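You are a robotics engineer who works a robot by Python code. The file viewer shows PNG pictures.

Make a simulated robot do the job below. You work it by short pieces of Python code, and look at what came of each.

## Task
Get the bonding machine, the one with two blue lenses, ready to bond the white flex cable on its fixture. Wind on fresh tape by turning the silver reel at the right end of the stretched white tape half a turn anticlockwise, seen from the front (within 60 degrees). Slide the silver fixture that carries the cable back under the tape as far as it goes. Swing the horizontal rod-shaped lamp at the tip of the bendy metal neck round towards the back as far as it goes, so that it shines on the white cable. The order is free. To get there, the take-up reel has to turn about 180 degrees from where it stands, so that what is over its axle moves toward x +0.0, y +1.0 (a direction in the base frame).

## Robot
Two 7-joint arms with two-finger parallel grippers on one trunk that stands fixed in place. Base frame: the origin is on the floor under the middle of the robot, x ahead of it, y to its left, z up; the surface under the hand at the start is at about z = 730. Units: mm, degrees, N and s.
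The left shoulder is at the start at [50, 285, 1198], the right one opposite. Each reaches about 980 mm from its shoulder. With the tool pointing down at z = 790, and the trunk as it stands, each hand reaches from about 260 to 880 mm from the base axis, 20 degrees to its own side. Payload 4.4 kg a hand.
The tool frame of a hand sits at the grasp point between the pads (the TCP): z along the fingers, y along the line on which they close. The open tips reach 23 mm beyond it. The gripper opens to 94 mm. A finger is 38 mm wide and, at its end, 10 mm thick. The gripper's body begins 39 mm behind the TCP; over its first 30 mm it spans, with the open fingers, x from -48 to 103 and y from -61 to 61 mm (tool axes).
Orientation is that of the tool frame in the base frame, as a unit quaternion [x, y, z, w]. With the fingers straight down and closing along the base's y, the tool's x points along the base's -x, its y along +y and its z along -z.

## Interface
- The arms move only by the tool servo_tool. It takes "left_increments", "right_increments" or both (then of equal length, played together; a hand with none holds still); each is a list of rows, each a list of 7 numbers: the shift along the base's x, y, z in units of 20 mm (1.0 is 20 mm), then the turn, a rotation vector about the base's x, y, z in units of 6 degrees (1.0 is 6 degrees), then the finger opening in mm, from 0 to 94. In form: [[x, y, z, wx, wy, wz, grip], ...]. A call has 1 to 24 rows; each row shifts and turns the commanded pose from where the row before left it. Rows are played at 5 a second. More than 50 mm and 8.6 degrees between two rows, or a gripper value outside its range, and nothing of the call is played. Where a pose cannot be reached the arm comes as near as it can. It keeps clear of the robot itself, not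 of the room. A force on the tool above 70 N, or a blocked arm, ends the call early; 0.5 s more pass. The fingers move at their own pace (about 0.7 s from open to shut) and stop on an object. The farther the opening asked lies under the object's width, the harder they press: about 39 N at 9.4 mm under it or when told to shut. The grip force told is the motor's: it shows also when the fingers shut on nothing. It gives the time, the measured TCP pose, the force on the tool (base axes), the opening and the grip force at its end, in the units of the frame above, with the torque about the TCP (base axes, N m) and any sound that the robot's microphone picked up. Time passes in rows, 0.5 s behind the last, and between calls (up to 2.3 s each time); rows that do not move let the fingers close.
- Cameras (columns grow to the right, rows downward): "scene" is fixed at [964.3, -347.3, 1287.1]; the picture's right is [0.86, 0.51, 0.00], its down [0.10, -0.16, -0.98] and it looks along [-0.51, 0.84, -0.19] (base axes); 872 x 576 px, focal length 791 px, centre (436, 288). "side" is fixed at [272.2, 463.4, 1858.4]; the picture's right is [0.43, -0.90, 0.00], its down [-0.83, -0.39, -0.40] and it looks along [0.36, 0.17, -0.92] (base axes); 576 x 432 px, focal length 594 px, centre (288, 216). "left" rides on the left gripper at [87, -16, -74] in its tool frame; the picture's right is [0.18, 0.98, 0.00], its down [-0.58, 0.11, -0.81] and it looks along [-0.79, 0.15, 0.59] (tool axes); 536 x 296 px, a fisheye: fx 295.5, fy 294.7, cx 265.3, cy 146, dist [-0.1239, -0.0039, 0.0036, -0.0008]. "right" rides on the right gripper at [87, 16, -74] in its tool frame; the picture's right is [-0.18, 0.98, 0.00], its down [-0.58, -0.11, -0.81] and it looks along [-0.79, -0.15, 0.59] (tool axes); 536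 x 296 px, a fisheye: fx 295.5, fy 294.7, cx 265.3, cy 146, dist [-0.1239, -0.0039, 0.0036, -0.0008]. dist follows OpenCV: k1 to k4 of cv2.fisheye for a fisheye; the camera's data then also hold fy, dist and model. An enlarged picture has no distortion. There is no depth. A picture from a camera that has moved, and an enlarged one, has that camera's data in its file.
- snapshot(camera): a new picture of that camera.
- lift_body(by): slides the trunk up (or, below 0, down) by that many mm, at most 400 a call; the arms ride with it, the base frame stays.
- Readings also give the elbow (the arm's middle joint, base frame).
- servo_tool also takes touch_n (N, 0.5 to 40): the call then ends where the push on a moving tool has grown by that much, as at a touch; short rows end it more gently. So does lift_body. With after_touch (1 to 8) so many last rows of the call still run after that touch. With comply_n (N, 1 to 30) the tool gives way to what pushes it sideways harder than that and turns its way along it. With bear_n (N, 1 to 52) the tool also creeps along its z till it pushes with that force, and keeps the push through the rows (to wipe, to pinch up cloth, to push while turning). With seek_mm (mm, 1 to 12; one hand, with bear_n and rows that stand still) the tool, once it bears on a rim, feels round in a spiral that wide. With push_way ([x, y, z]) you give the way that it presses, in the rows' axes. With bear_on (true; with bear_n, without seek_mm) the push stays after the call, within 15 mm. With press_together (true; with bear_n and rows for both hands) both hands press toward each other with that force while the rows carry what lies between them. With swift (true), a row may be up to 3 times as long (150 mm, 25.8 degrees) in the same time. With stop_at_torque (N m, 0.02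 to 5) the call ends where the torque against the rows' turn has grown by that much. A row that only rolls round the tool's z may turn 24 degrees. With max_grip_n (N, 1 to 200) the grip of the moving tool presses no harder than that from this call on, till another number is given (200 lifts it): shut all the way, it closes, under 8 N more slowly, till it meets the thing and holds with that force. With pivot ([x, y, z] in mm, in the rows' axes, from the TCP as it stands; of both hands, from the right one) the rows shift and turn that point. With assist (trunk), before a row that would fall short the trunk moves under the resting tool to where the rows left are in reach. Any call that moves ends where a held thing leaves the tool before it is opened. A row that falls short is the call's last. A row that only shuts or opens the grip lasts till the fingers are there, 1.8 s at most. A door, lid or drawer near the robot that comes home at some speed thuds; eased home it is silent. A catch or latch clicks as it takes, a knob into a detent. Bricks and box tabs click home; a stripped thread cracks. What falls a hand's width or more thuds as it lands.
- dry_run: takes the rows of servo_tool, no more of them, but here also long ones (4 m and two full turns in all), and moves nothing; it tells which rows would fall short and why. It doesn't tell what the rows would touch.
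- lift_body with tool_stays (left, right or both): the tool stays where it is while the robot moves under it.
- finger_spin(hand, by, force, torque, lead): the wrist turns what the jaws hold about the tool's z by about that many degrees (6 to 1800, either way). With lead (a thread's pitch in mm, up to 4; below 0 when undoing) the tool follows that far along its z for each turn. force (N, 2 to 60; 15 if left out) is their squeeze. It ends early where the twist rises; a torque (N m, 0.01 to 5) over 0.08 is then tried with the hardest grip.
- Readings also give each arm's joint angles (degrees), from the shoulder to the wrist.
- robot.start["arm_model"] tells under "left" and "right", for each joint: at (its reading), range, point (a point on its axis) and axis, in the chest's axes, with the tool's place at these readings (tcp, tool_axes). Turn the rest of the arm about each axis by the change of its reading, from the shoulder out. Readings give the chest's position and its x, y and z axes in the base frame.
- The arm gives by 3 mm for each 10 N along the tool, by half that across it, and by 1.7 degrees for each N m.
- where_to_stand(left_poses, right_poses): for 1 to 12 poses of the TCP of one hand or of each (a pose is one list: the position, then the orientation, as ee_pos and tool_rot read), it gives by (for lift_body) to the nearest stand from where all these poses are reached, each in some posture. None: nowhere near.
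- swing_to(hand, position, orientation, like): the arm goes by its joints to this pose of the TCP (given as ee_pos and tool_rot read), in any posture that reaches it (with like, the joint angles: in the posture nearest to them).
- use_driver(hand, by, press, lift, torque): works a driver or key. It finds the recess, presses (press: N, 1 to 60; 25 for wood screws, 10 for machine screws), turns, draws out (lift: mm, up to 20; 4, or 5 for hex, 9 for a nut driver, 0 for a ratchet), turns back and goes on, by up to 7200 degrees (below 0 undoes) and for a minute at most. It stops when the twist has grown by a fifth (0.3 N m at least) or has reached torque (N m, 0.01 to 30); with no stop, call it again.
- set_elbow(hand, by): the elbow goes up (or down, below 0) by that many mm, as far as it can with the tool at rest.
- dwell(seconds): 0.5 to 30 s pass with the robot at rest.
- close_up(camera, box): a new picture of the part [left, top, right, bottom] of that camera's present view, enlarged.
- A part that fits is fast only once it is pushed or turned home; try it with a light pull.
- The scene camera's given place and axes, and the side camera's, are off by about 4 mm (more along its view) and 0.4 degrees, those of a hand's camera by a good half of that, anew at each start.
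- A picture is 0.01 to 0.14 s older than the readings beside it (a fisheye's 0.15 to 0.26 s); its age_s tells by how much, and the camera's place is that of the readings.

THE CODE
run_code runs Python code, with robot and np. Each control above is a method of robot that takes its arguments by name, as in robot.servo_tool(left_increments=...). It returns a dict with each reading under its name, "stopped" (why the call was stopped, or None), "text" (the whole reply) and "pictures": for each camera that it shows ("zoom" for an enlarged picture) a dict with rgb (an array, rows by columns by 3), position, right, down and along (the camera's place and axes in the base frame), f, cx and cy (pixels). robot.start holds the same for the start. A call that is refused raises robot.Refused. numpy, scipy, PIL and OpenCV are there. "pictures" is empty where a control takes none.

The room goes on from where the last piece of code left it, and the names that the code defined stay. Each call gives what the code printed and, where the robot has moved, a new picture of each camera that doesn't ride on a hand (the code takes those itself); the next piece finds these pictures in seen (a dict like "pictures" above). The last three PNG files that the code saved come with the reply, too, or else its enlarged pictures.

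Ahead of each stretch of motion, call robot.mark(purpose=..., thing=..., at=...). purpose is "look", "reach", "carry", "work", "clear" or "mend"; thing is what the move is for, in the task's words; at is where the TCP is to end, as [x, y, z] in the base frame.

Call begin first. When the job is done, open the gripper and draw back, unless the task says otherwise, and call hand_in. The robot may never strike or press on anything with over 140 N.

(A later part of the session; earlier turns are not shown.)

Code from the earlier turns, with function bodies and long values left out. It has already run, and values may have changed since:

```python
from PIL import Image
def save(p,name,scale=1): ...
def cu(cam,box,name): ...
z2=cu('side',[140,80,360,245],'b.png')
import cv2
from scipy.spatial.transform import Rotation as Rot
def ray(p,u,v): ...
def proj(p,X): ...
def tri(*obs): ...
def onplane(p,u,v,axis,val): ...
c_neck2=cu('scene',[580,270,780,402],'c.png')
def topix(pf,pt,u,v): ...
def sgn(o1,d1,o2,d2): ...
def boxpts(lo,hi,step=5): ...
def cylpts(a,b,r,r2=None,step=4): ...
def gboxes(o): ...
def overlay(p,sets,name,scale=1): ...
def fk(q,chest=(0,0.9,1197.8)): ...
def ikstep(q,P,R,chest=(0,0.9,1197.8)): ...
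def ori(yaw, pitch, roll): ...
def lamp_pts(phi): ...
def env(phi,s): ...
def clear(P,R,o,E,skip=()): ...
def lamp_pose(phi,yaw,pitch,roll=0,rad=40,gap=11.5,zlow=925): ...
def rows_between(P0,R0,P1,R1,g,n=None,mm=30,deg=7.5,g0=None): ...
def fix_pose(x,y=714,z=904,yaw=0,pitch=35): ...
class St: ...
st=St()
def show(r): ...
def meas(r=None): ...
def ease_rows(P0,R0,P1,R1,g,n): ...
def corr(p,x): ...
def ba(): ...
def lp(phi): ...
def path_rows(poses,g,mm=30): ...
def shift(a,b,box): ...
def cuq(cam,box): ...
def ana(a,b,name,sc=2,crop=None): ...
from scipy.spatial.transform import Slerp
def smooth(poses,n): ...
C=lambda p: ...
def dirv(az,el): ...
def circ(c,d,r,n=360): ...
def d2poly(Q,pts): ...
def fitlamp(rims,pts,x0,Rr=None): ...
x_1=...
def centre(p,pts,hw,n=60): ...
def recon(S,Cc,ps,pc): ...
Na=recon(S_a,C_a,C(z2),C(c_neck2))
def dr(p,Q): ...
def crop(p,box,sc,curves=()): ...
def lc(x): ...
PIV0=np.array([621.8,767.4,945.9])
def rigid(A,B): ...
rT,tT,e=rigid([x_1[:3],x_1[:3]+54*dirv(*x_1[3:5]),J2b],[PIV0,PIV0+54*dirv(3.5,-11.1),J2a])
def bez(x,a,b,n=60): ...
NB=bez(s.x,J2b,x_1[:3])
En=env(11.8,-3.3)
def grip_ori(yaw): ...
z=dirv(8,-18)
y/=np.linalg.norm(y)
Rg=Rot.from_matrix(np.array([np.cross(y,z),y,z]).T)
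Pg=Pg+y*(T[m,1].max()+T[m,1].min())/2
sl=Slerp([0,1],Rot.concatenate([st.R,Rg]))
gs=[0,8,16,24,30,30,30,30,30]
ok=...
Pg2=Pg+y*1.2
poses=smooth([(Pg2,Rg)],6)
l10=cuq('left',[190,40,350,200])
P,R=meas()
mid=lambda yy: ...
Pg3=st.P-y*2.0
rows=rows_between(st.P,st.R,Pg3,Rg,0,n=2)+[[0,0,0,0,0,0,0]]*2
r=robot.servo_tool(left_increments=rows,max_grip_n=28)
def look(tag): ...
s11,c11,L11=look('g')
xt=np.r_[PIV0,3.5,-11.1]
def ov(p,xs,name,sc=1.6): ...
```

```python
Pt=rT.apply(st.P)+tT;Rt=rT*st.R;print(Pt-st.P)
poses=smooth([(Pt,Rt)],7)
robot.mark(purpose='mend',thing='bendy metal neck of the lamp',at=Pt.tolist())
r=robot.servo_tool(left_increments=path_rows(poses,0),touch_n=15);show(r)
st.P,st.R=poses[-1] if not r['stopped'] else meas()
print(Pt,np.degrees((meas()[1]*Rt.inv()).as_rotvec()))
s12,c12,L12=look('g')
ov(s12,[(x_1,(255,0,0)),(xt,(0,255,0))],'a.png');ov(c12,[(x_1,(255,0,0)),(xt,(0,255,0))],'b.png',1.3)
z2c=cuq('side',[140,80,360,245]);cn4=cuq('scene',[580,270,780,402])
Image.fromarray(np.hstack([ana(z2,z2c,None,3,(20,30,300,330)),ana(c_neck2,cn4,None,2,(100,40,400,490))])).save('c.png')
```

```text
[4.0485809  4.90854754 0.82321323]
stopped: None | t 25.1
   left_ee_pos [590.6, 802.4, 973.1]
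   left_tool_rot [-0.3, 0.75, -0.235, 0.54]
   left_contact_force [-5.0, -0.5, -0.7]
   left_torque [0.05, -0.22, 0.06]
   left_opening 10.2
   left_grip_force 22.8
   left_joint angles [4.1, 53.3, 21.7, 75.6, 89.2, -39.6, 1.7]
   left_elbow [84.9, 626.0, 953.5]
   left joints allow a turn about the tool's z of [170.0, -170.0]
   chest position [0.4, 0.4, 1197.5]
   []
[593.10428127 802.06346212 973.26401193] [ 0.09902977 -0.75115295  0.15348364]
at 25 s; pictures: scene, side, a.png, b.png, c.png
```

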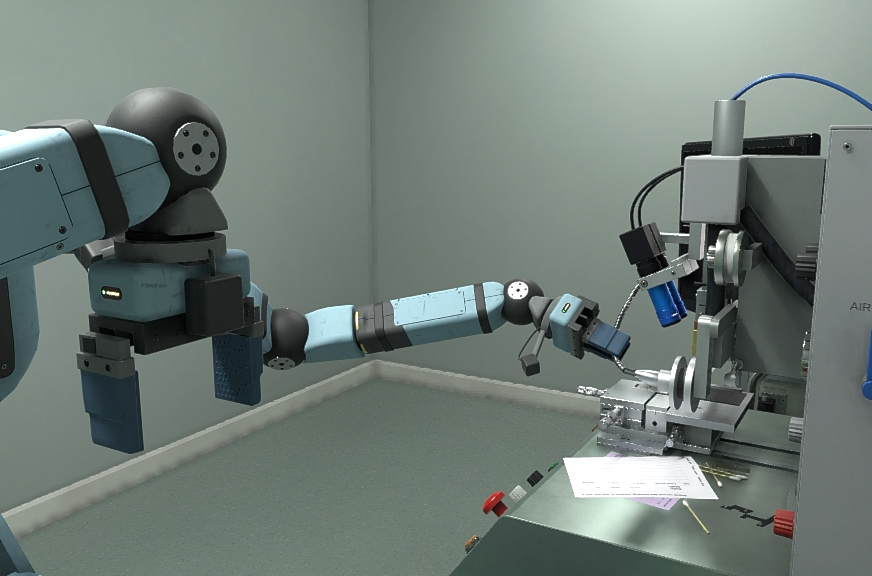

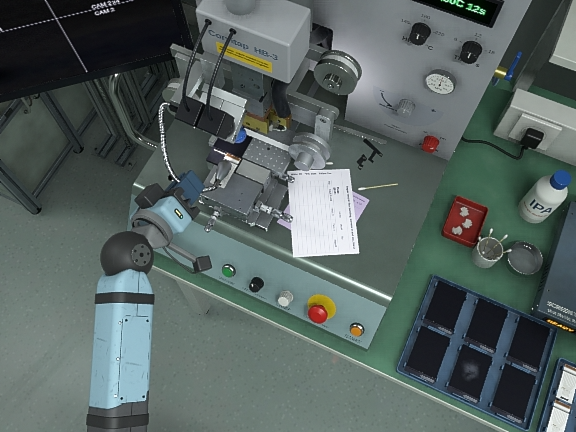

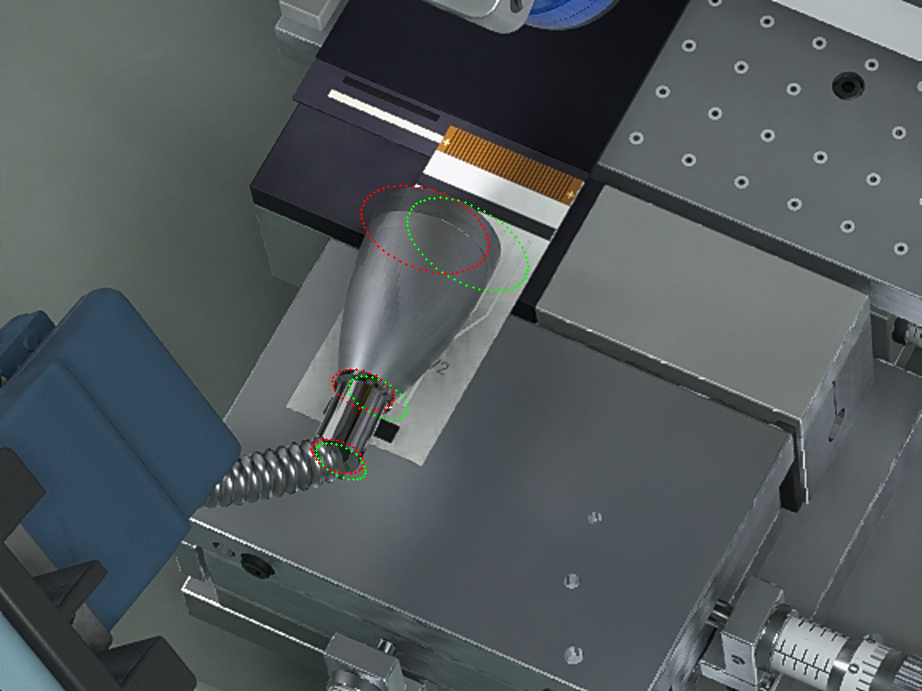

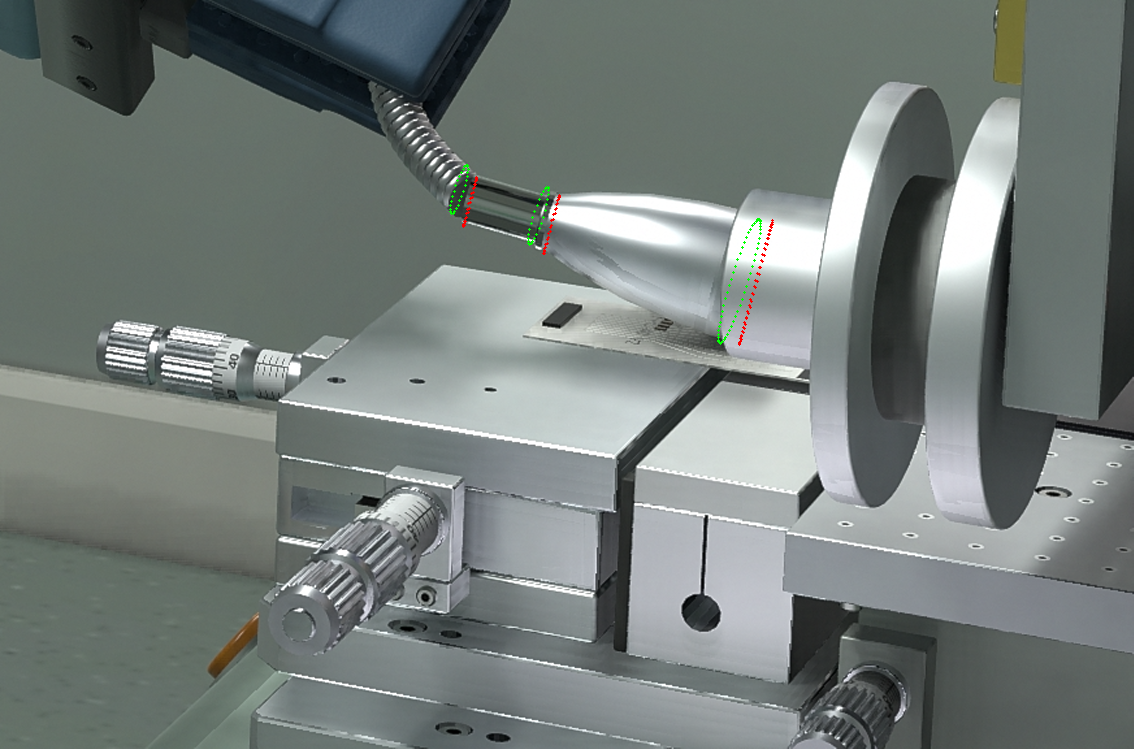

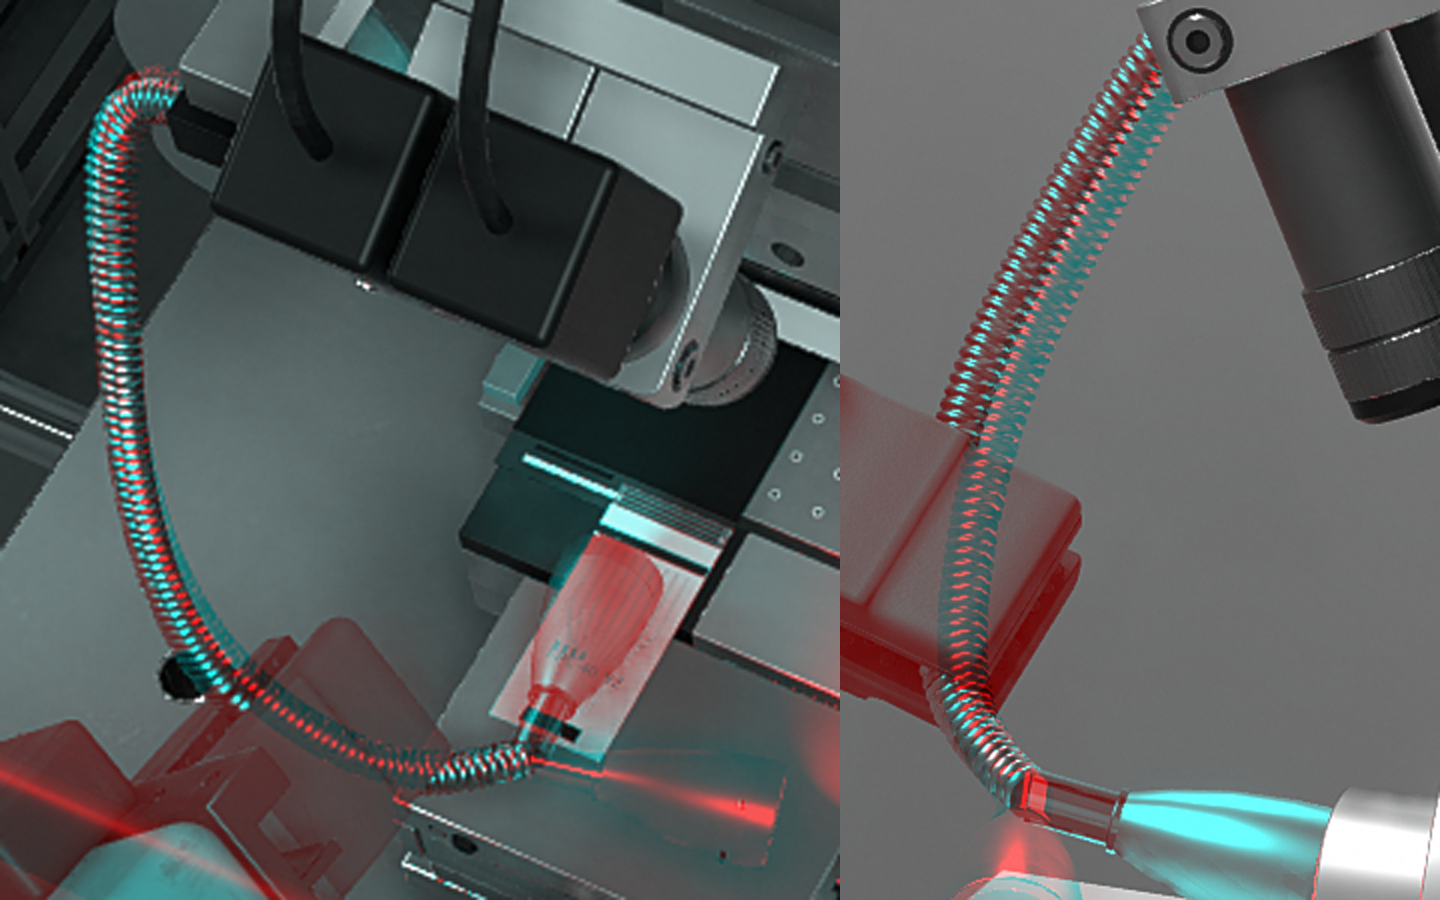

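```python
def neck_step(d,f,n=6):
    Pt=st.P+np.array(d);Rt=Rot.from_rotvec(rT.as_rotvec()*f)*st.R
    poses=smooth([(Pt,Rt)],n)
    robot.mark(purpose='mend',thing='bendy metal neck of the lamp',at=Pt.tolist())
    r=robot.servo_tool(left_increments=path_rows(poses,0),touch_n=15);show(r)
    st.P,st.R=poses[-1] if not r['stopped'] else meas()
    print(Pt,np.degrees((meas()[1]*Rt.inv()).as_rotvec()))
def neck_look():
    global s12,c12,L12,z2c,cn4
    s12,c12,L12=look('g')
    ov(s12,[(x_1,(255,0,0)),(xt,(0,255,0))],'a.png');ov(c12,[(x_1,(255,0,0)),(xt,(0,255,0))],'b.png',1.3)
    z2c=cuq('side',[140,80,360,245]);cn4=cuq('scene',[580,270,780,402])
    Image.fromarray(np.hstack([ana(z2,z2c,None,3,(20,30,300,330)),ana(c_neck2,cn4,None,2,(100,40,400,490))])).save('c.png')
neck_step([5,4,0.2],0.55);neck_look()
```

```text
stopped: None | t 26.6
   left_ee_pos [595.3, 803.1, 974.4]
   left_tool_rot [-0.278, 0.761, -0.273, 0.518]
   left_contact_force [-8.2, -5.2, 0.5]
   left_torque [-0.14, -0.11, -0.07]
   left_opening 10.7
   left_grip_force 24.1
   left_joint angles [7.9, 53.3, 21.2, 71.1, 95.2, -46.4, -4.8]
   left_elbow [102.0, 624.6, 957.0]
   left joints allow a turn about the tool's z of [160.0, -180.0]
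   chest position [-0.3, -0.3, 1198.2]
   []
[598.10428127 806.06346212 973.46401193] [-0.33791042 -0.27156744 -0.24336199]
at 27 s; pictures: scene, side, a.png, b.png, c.png
```

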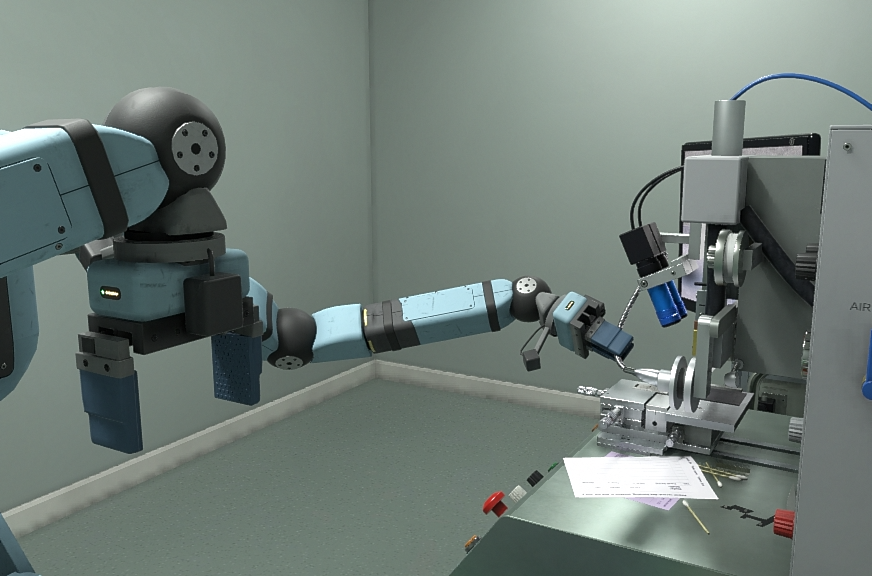

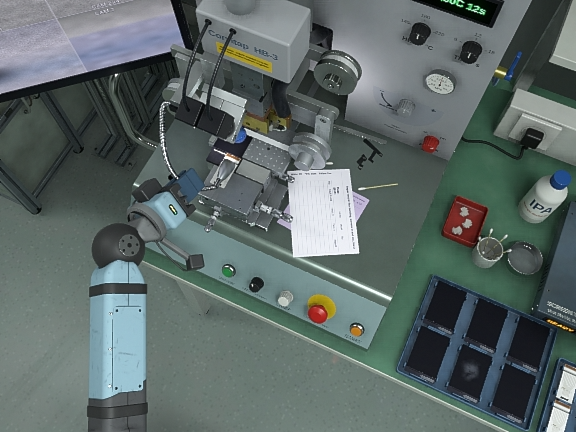

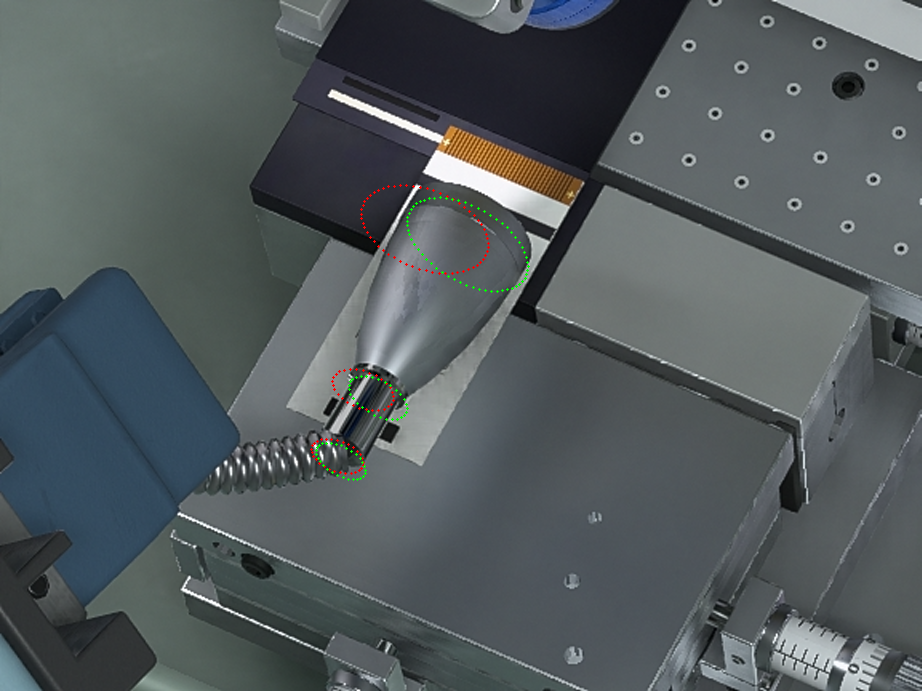

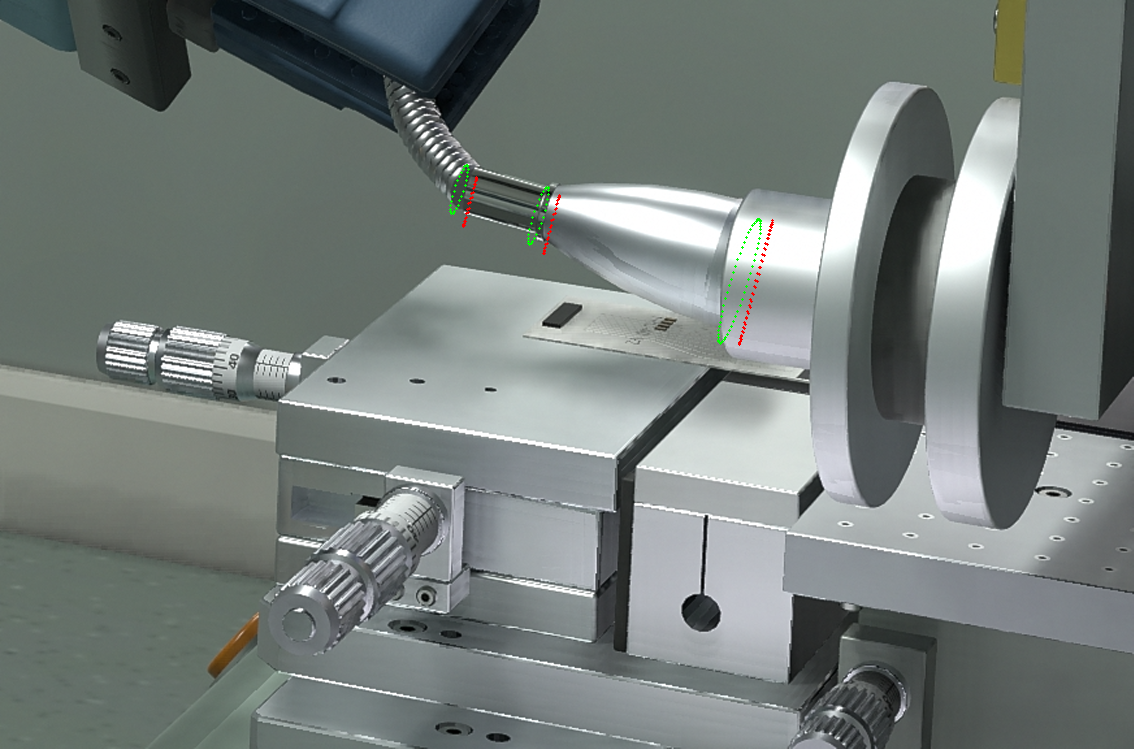

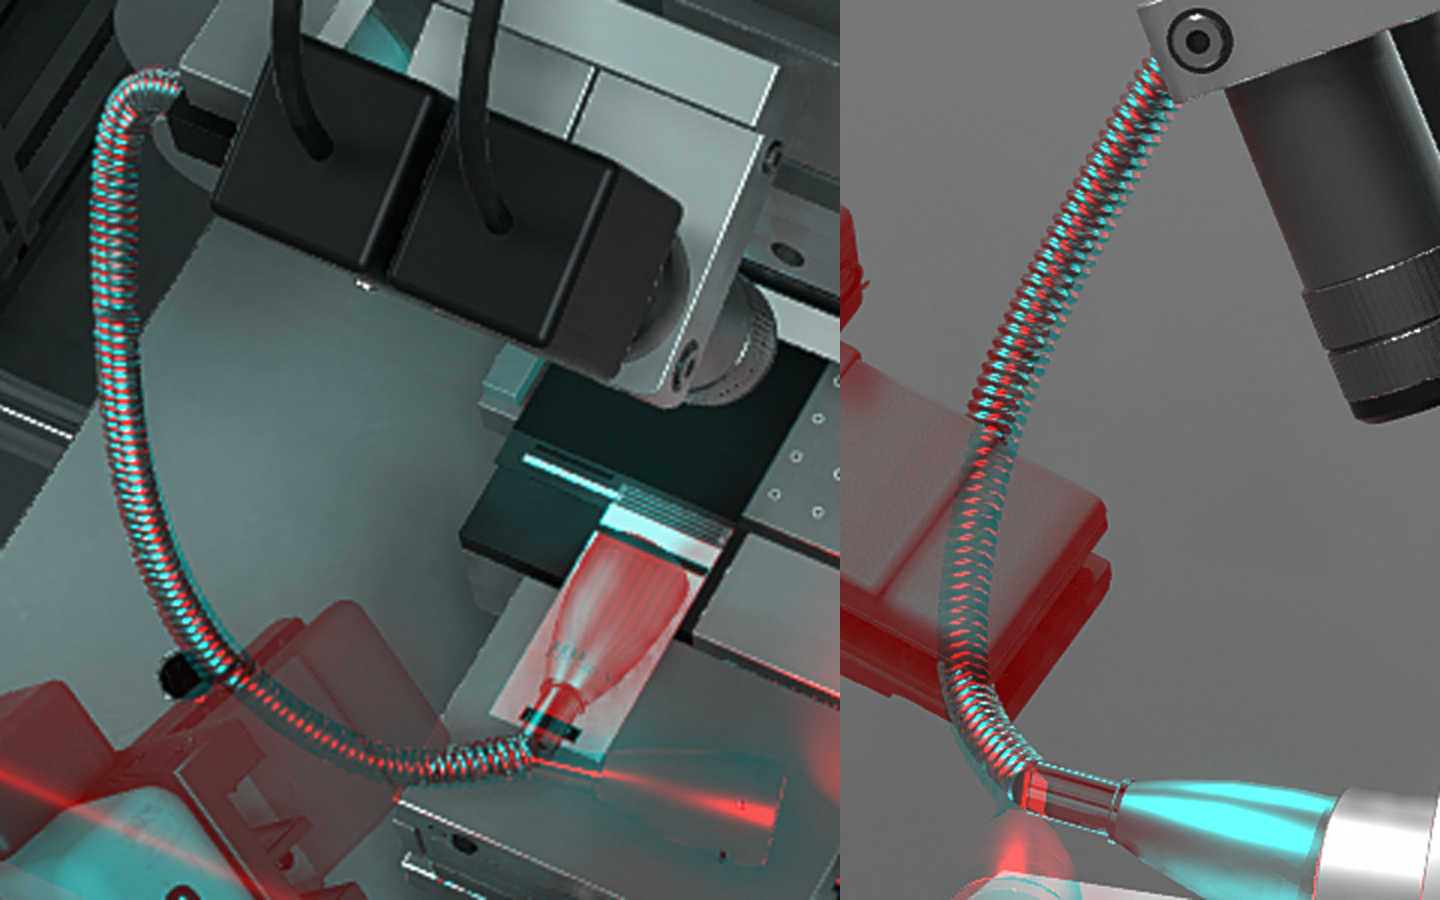

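```python
Pu=st.P+np.array([-2.3,-2.3,0]);zt=st.R.apply([0,0,1]);Pb=Pu-zt*36
rows=rows_between(st.P,st.R,Pu,st.R,0,n=2)+[[0,0,0,0,0,0,32]]*3+ease_rows(Pu,st.R,Pb,st.R,32,4)
robot.mark(purpose='clear',thing='bendy metal neck of the lamp',at=Pb.tolist())
r=robot.servo_tool(left_increments=rows);show(r);st.P=Pb
s_hold=s12
neck_look()
```

```text
stopped: None | t 28.9
   left_ee_pos [561.3, 808.8, 985.0]
   left_tool_rot [-0.279, 0.762, -0.269, 0.518]
   left_contact_force [0.0, -0.1, 0.0]
   left_torque [0.03, -0.01, 0.01]
   left_opening 31.5
   left_grip_force 0.1
   left_joint angles [0.2, 54.4, 27.2, 76.1, 96.1, -46.7, -2.7]
   left_elbow [72.1, 632.7, 960.0]
   left joints allow a turn about the tool's z of [170.0, -180.0]
   chest position [0.5, -1.1, 1197.8]
   []
at 29 s; pictures: scene, side, a.png, b.png, c.png
```

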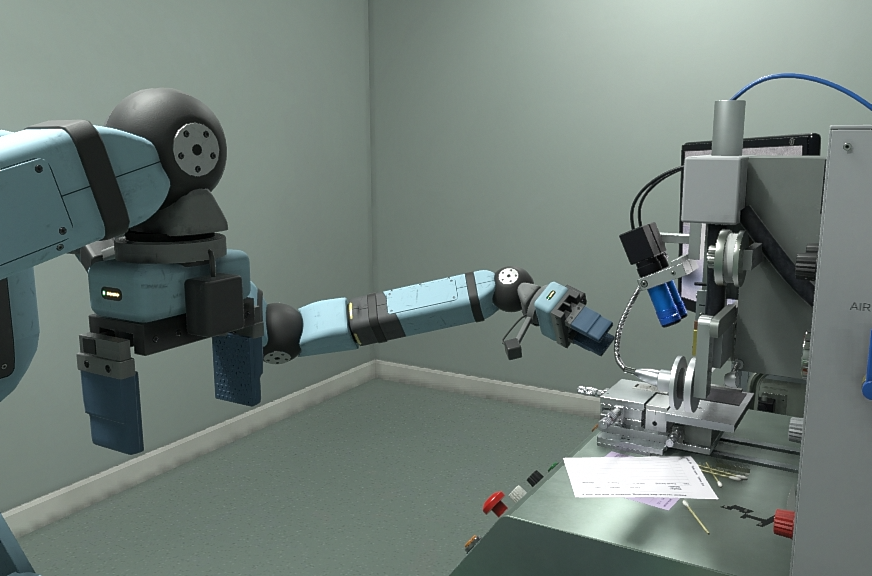

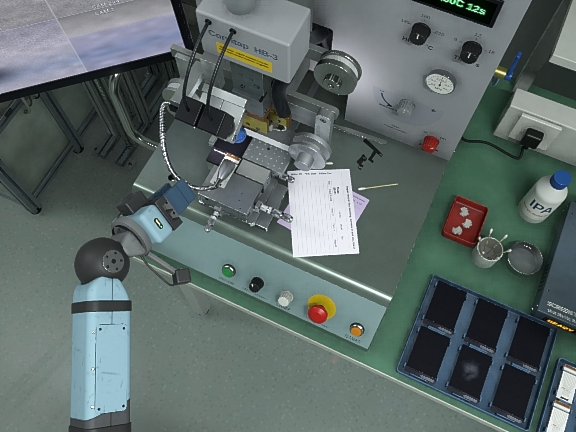

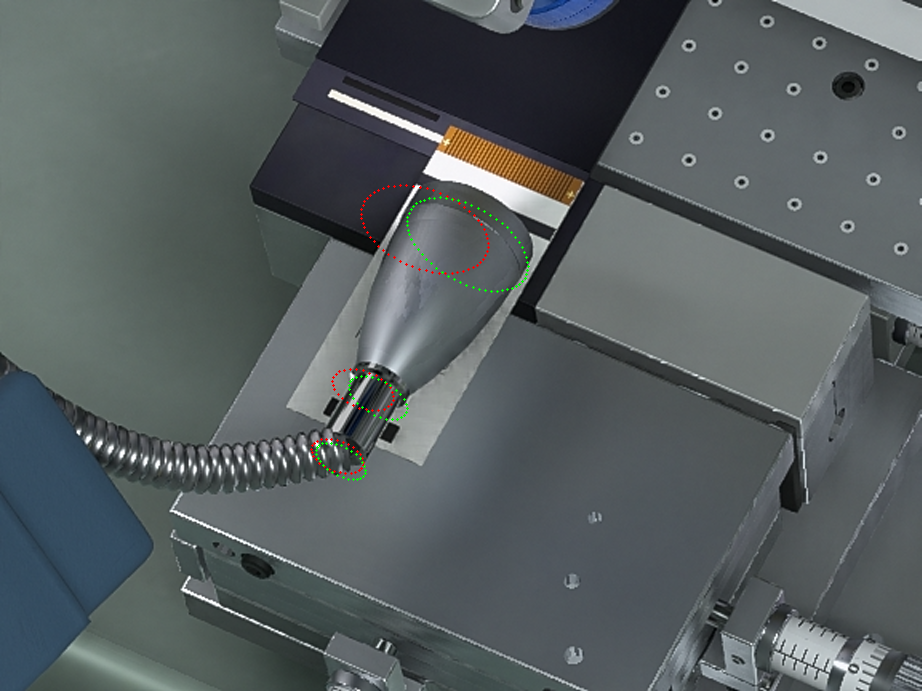

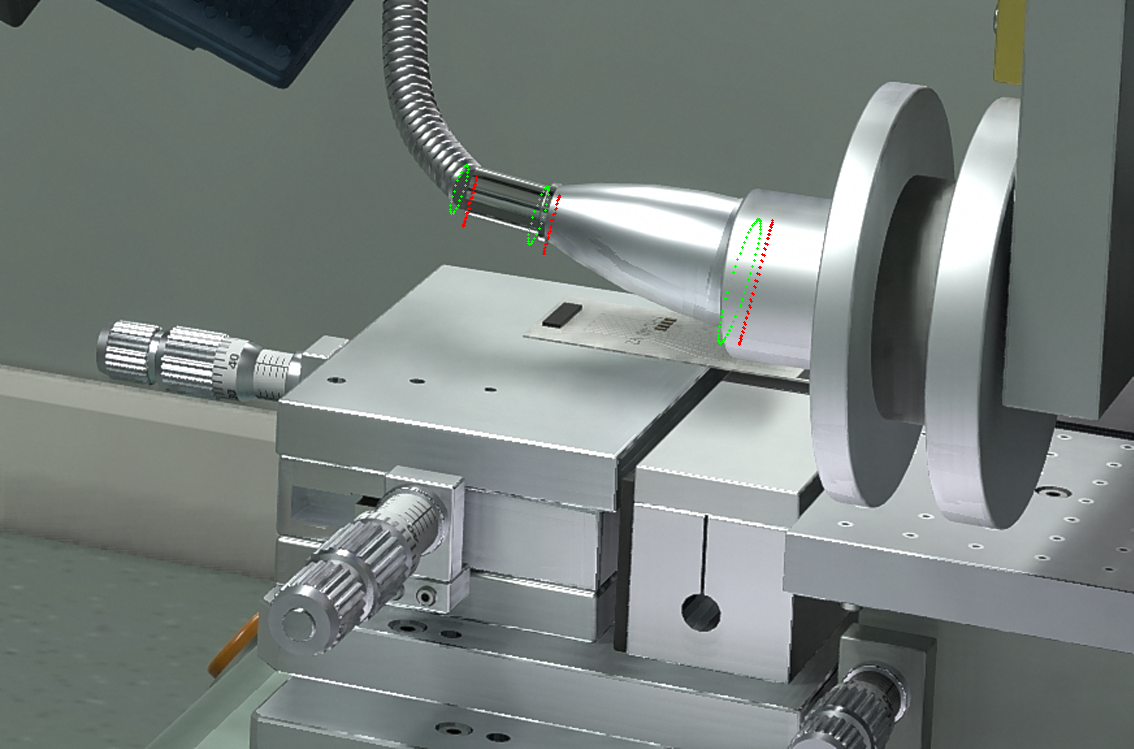

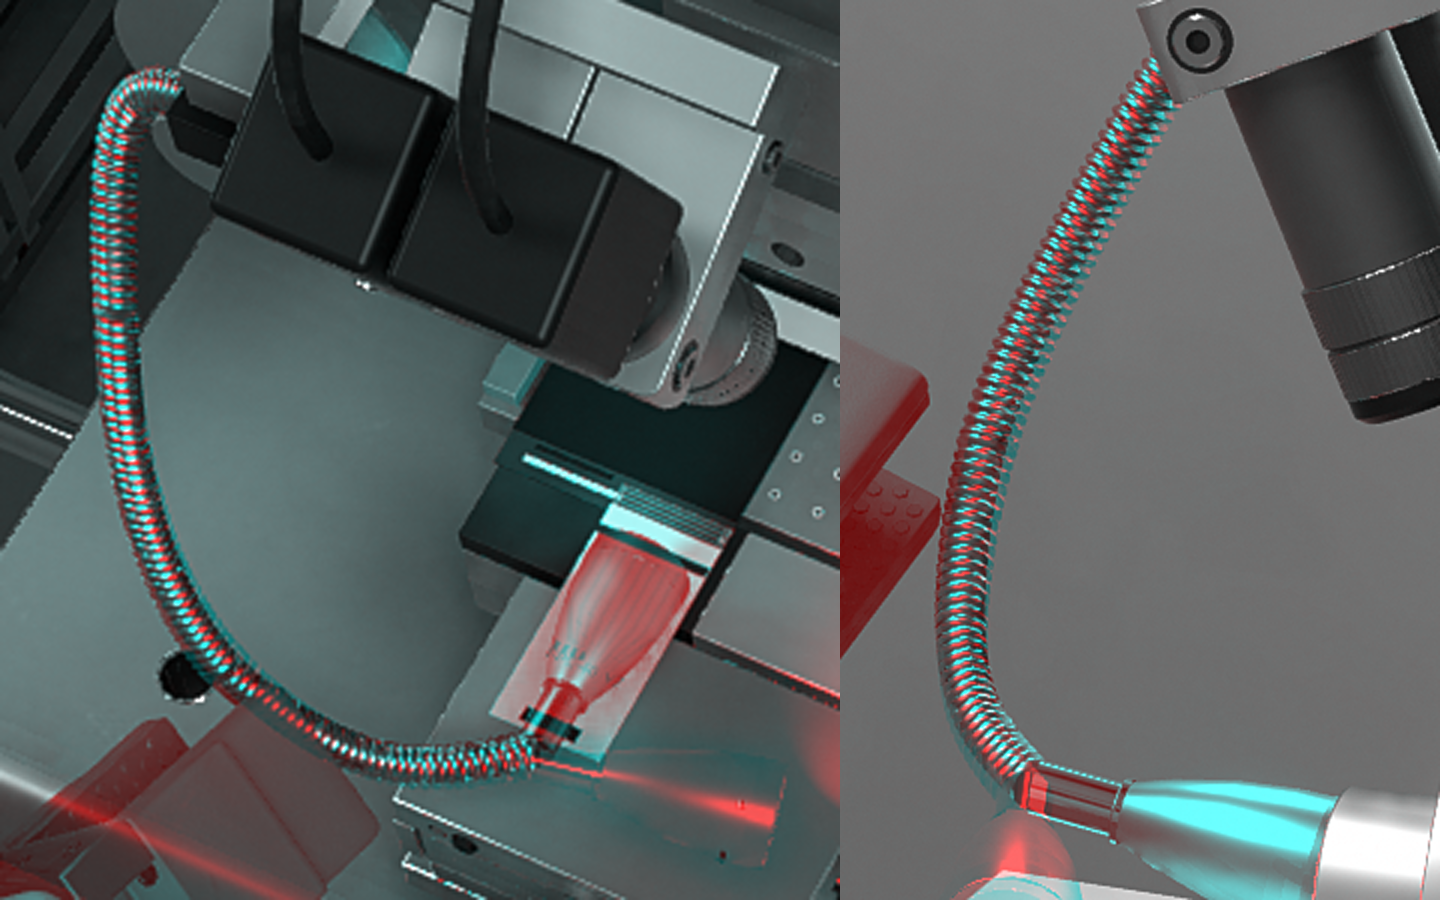

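```python
s_rel=s12;c_rel=c12
PIV=np.array([623.5,767.5,946.]);neck=np.vstack([[(656,842,1112),(640,848,1095)],Na[:15:3],rT.apply(NB[::5])+tT,[PIV]])
En=env(4,-3.3)
Pf,Rf=fix_pose(603,y=715,z=911)
sl=Slerp([0,1],Rot.concatenate([st.R,Rf]))
poses=smooth([(np.array([556,752,976.]),sl(0.42)),(np.array([567,717,945.]),sl(0.82)),(Pf,Rf)],11)
ok=True
for k,(P,R) in enumerate(poses):
    c=clear(P,R,32 if k<6 else 0,En);print(P.round(0),list(c.items())[:2]);ok&=list(c.values())[0][0]>6
if ok:
    robot.mark(purpose='reach',thing='silver fixture',at=Pf.tolist())
    r=robot.servo_tool(left_increments=path_rows(poses,0),max_grip_n=200);show(r);st.P,st.R=poses[-1]
    if not r['stopped']:
        Pe=Pf+[52,0,0]
        robot.mark(purpose='work',thing='silver fixture',at=Pe.tolist())
        r=robot.servo_tool(left_increments=rows_between(Pf,Rf,Pe,Rf,0,n=13),touch_n=12);show(r)
        st.P=Pe if not r['stopped'] else np.r_[meas()[0][0],Pf[1:]]
        s13=cuq('side',[170,110,330,230]);save(s13,'a.png',1.6);c13=cuq('scene',[570,340,770,470]);save(c13,'b.png');l13=cuq('left',[100,0,380,200]);save(l13,'c.png',1.5)
```

```text
[561. 801. 985.] [('neck', (11.4, 'tip+')), ('fix', (46.9, 'tip+'))]
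[558. 788. 984.] [('neck', (11.4, 'tip+')), ('micF', (44.8, 'tip+'))]
[557. 774. 982.] [('neck', (15.6, 'tip+')), ('micF', (35.2, 'tip+'))]
[556. 761. 979.] [('neck', (22.6, 'tip+')), ('micF', (29.0, 'tip+'))]
[556. 748. 974.] [('micF', (27.1, 'tip+')), ('neck', (29.7, 'tip+'))]
[558. 736. 967.] [('micF', (24.7, 'tip+')), ('neck', (37.0, 'tip+'))]
[562. 725. 958.] [('micF', (31.1, 'tip+')), ('fix', (37.9, 'tip+'))]
[566. 718. 947.] [('micF', (21.0, 'tip+')), ('fix', (29.0, 'tip+'))]
[571. 715. 935.] [('micF', (14.3, 'tip+')), ('fix', (18.6, 'tip-'))]
[576. 715. 923.] [('fix', (8.9, 'tip-')), ('micF', (11.5, 'tip-'))]
[578. 715. 916.] [('fix', (6.9, 'tip-')), ('micF', (11.0, 'tip+'))]
stopped: None | t 31.5
   left_ee_pos [577.8, 715.7, 916.4]
   left_tool_rot [-0.627, 0.627, -0.325, 0.327]
   left_contact_force [0.0, 0.1, 1.1]
   left_torque [0.0, 0.0, 0.01]
   left_opening 0.0
   left_grip_force 27.0
   left_joint angles [-2.7, 54.1, 15.9, 89.0, 64.9, -45.5, 75.8]
   left_elbow [57.8, 627.2, 953.8]
   left joints allow a turn about the tool's z of [270.0, -220.0]
   chest position [0.4, -1.1, 1197.5]
   []
stopped: None | t 34.4
   left_ee_pos [626.8, 715.0, 914.7]
   left_tool_rot [0.628, -0.627, 0.324, -0.327]
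   left_contact_force [-12.1, -1.3, -1.5]
   left_torque [0.0, 0.1, 0.03]
   left_opening 0.0
   left_grip_force 26.6
   left_joint angles [9.2, 53.0, 7.5, 81.6, 63.1, -46.4, 74.5]
   left_elbow [106.1, 623.7, 953.4]
   left joints allow a turn about the tool's z of [260.0, -210.0]
   chest position [-1.4, -0.1, 1198.5]
   []
at 34 s; pictures: scene, side, a.png, b.png, c.png
```

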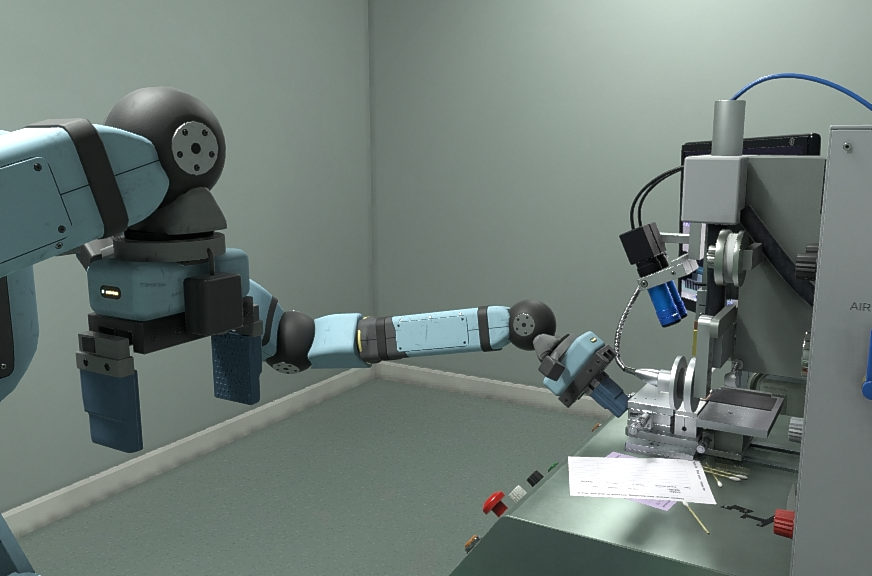

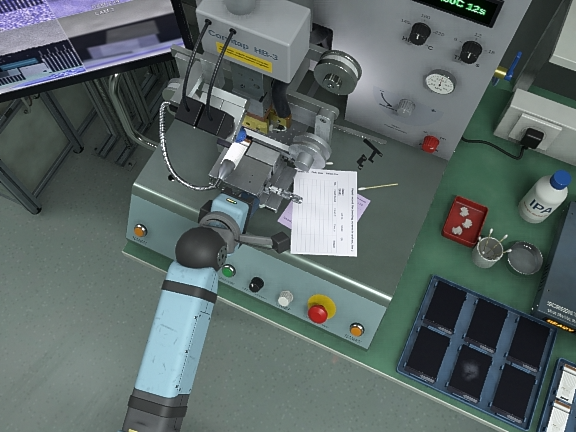

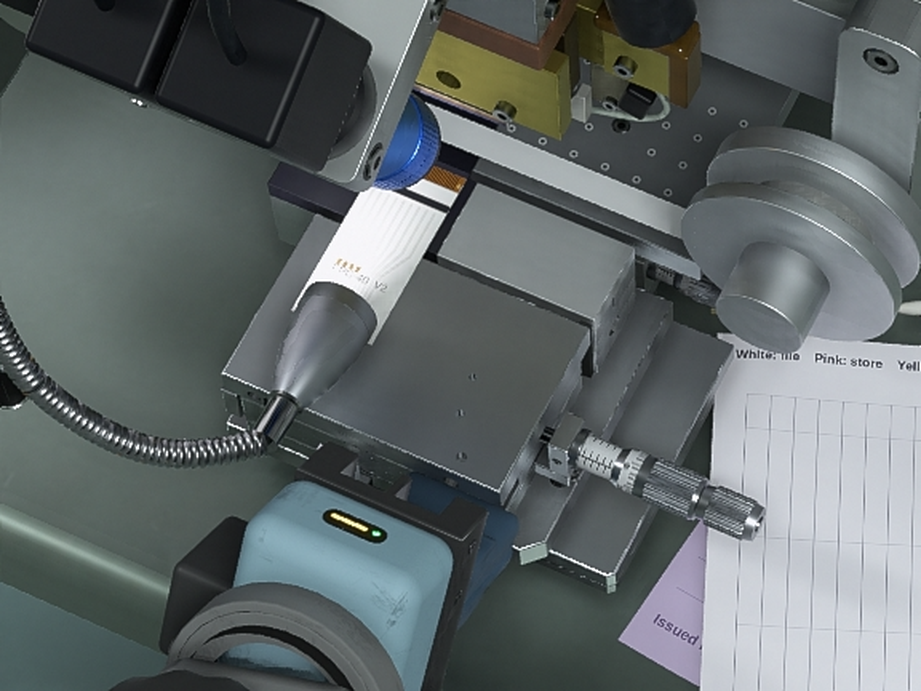

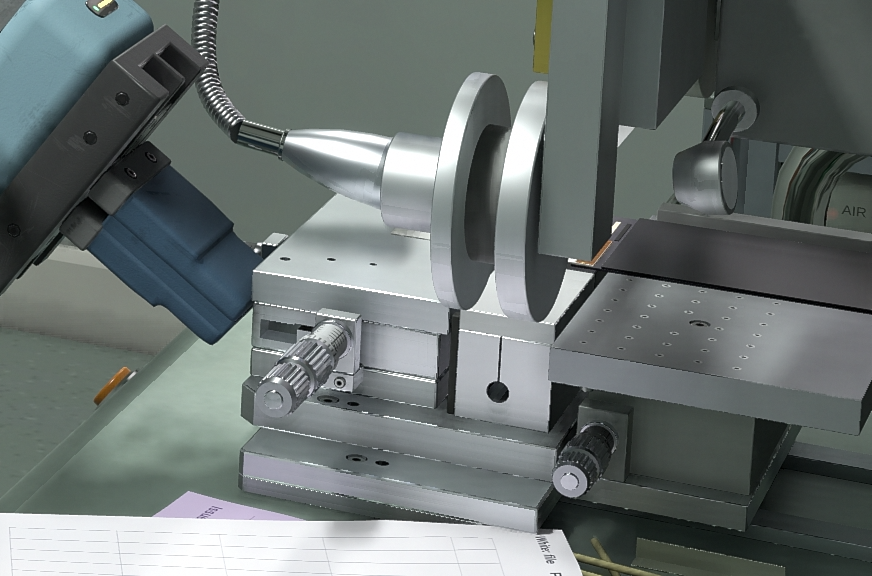

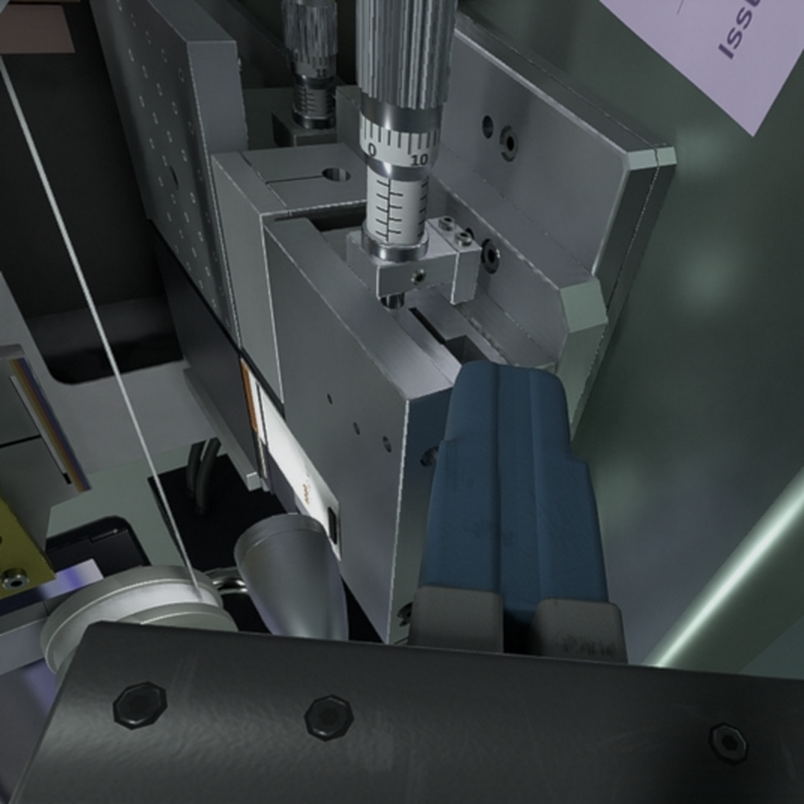

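```python
print('hole A now',tri((C(s13),461/1.6,456/1.6),(C(c13),285,259)), 'before [615.1 719.4 920.8]')
Pe=st.P+[3,0,0]
robot.mark(purpose='work',thing='silver fixture',at=Pe.tolist())
r=robot.servo_tool(left_increments=rows_between(st.P,Rf,Pe,Rf,0,n=3),touch_n=10);show(r);st.P=Pe
c14=cuq('scene',[570,340,770,470]);s14=cuq('side',[170,110,330,230])
print(shift(c13,c14,(560,290,800,400)),shift(c13,c14,(290,400,500,500)),'px; 1 px = 0.33 mm')
save(cuq('side',[0,0,220,120]),'a.png',1.5)
```

```text
hole A now (array([655.2, 719.9, 920.7]), [0.2, 0.2]) before [615.1 719.4 920.8]
stopped: None | t 35.2
   left_ee_pos [627.2, 714.9, 916.4]
   left_tool_rot [-0.628, 0.628, -0.323, 0.326]
   left_contact_force [-18.1, -2.5, -2.1]
   left_torque [-0.02, 0.17, 0.0]
   left_opening 0.0
   left_grip_force 26.2
   left_joint angles [9.5, 53.0, 7.3, 81.5, 63.0, -46.6, 74.6]
   left_elbow [111.3, 622.2, 953.9]
   left joints allow a turn about the tool's z of [260.0, -210.0]
   chest position [-1.8, 0.1, 1198.5]
   []
(array([ 0., -0.], dtype=float32), 1.0) (array([-0., -0.], dtype=float32), 0.999) px; 1 px = 0.33 mm
at 35 s; pictures: scene, side, a.png
```

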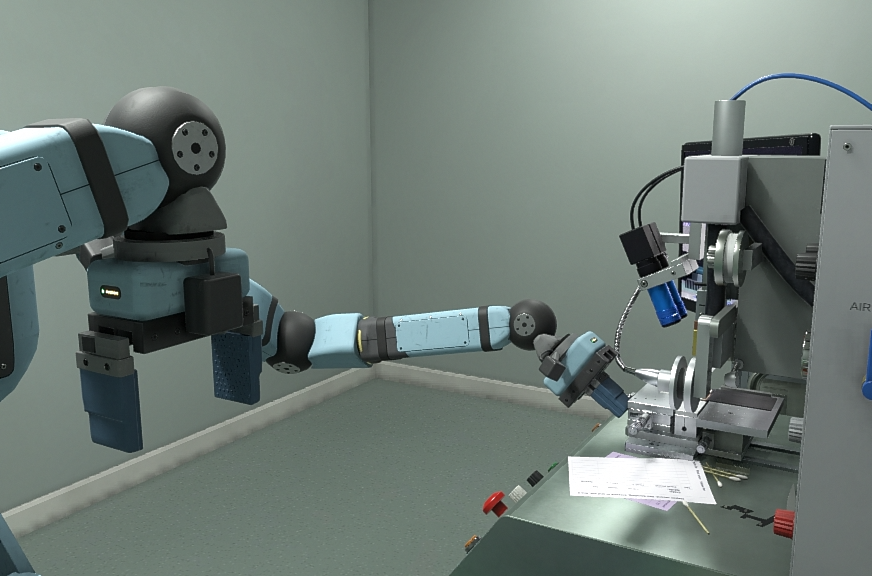

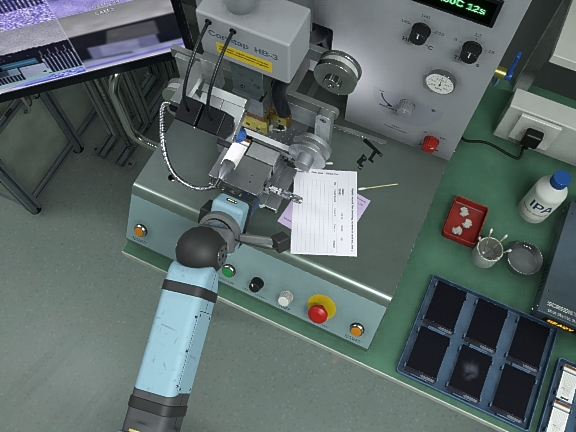

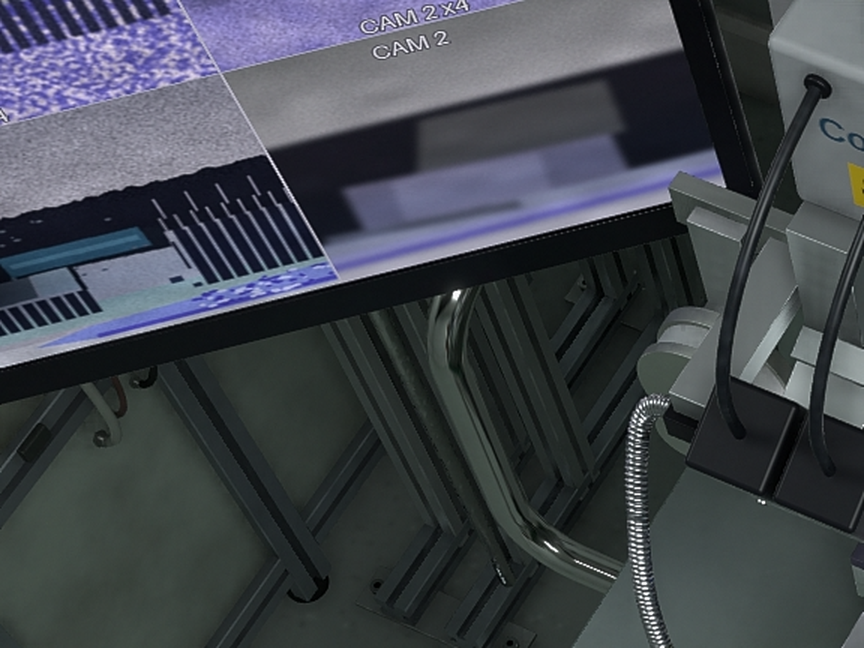

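```python
En=env(4,36.7);En['knob']=En['knob']+[-4.2,1.1,0.6];En['reel']=En['reel']+[-3,1.1,0.6]
KN0=np.array([707.8,645.1,976.6]);Rk=ori(0,0,-38);Pk=KN0+[-42,0,0]
sl=Slerp([0,1],Rot.concatenate([st.R,Rk]))
poses=smooth([(np.array([616,710,922.]),sl(0.03)),(np.array([608,682,950.]),sl(0.4)),(np.array([630,652,973.]),sl(0.85)),(Pk,Rk)],13)
gs=[0,0,0,0,0,8,16,26,36,46,52,52,52];ok=True
for k,((P,R),g) in enumerate(zip(poses,gs)):
    c=clear(P,R,g,En,skip=('fix',) if k<2 else ());print(P.round(0),list(c.items())[:2]);ok&=list(c.values())[0][0]>7
rows=path_rows(poses,0);print(len(rows))
if ok and len(rows)==13:
    for a,g in zip(rows,gs):a[6]=g
    robot.mark(purpose='reach',thing='silver take-up reel',at=(KN0+[-7,0,0]).tolist())
    r=robot.servo_tool(left_increments=rows);show(r);st.P,st.R=poses[-1]
    l15=cuq('left',[170,20,360,200]);s15=cuq('side',[262,115,358,187]);c15=cuq('scene',[620,330,765,426])
    ex=np.array([1.,0,0]);K=[(circ(KN0,ex,14.5,60),(255,0,0)),(circ(KN0+[19,0,0],ex,36,90),(0,255,0))]
    overlay(C(l15),K,'a.png',2);overlay(C(s15),K,'b.png',2);overlay(C(c15),K,'c.png',1.3)
```

```text
[627. 714. 917.] [('micF', (12.1, 'tip+')), ('neck', (17.0, 'bbox'))]
[617. 711. 921.] [('micF', (15.4, 'tip+')), ('neck', (27.8, 'bbox'))]
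[610. 705. 928.] [('fix', (15.7, 'tip-')), ('micF', (21.9, 'tip+'))]
[607. 696. 936.] [('fix', (22.9, 'tip-')), ('micF', (30.5, 'tip+'))]
[607. 687. 945.] [('fix', (27.2, 'tip+')), ('micF', (41.1, 'tip+'))]
[609. 677. 954.] [('fix', (30.3, 'tip+')), ('micR', (49.0, 'tip+'))]
[613. 668. 961.] [('fix', (34.1, 'tip+')), ('micR', (48.5, 'tip+'))]
[619. 660. 967.] [('fix', (37.2, 'tip+')), ('micR', (45.2, 'tip+'))]
[626. 654. 972.] [('micR', (38.7, 'tip+')), ('fix', (39.9, 'tip+'))]
[636. 650. 974.] [('micR', (30.4, 'tip+')), ('fix', (41.2, 'tip+'))]
[647. 647. 976.] [('micR', (24.0, 'tip+')), ('knob', (37.4, 'tip-'))]
[659. 646. 976.] [('micR', (23.0, 'tip+')), ('knob', (27.0, 'tip-'))]
[666. 645. 977.] [('knob', (22.0, 'tip-')), ('micR', (23.6, 'tip+'))]
13
stopped: None | t 38.2
   left_ee_pos [665.8, 645.8, 977.8]
   left_tool_rot [-0.312, 0.632, -0.308, 0.639]
   left_contact_force [0.2, 0.9, -0.4]
   left_torque [-0.03, 0.03, 0.01]
   left_opening 51.9
   left_grip_force 0.0
   left_joint angles [7.9, 54.1, -2.3, 87.7, 54.9, -4.3, 51.1]
   left_elbow [103.4, 623.8, 953.3]
   left joints allow a turn about the tool's z of [360.0, -260.0]
   chest position [-0.3, 0.0, 1198.0]
   []
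at 38 s; pictures: scene, side, a.png, b.png, c.png
```

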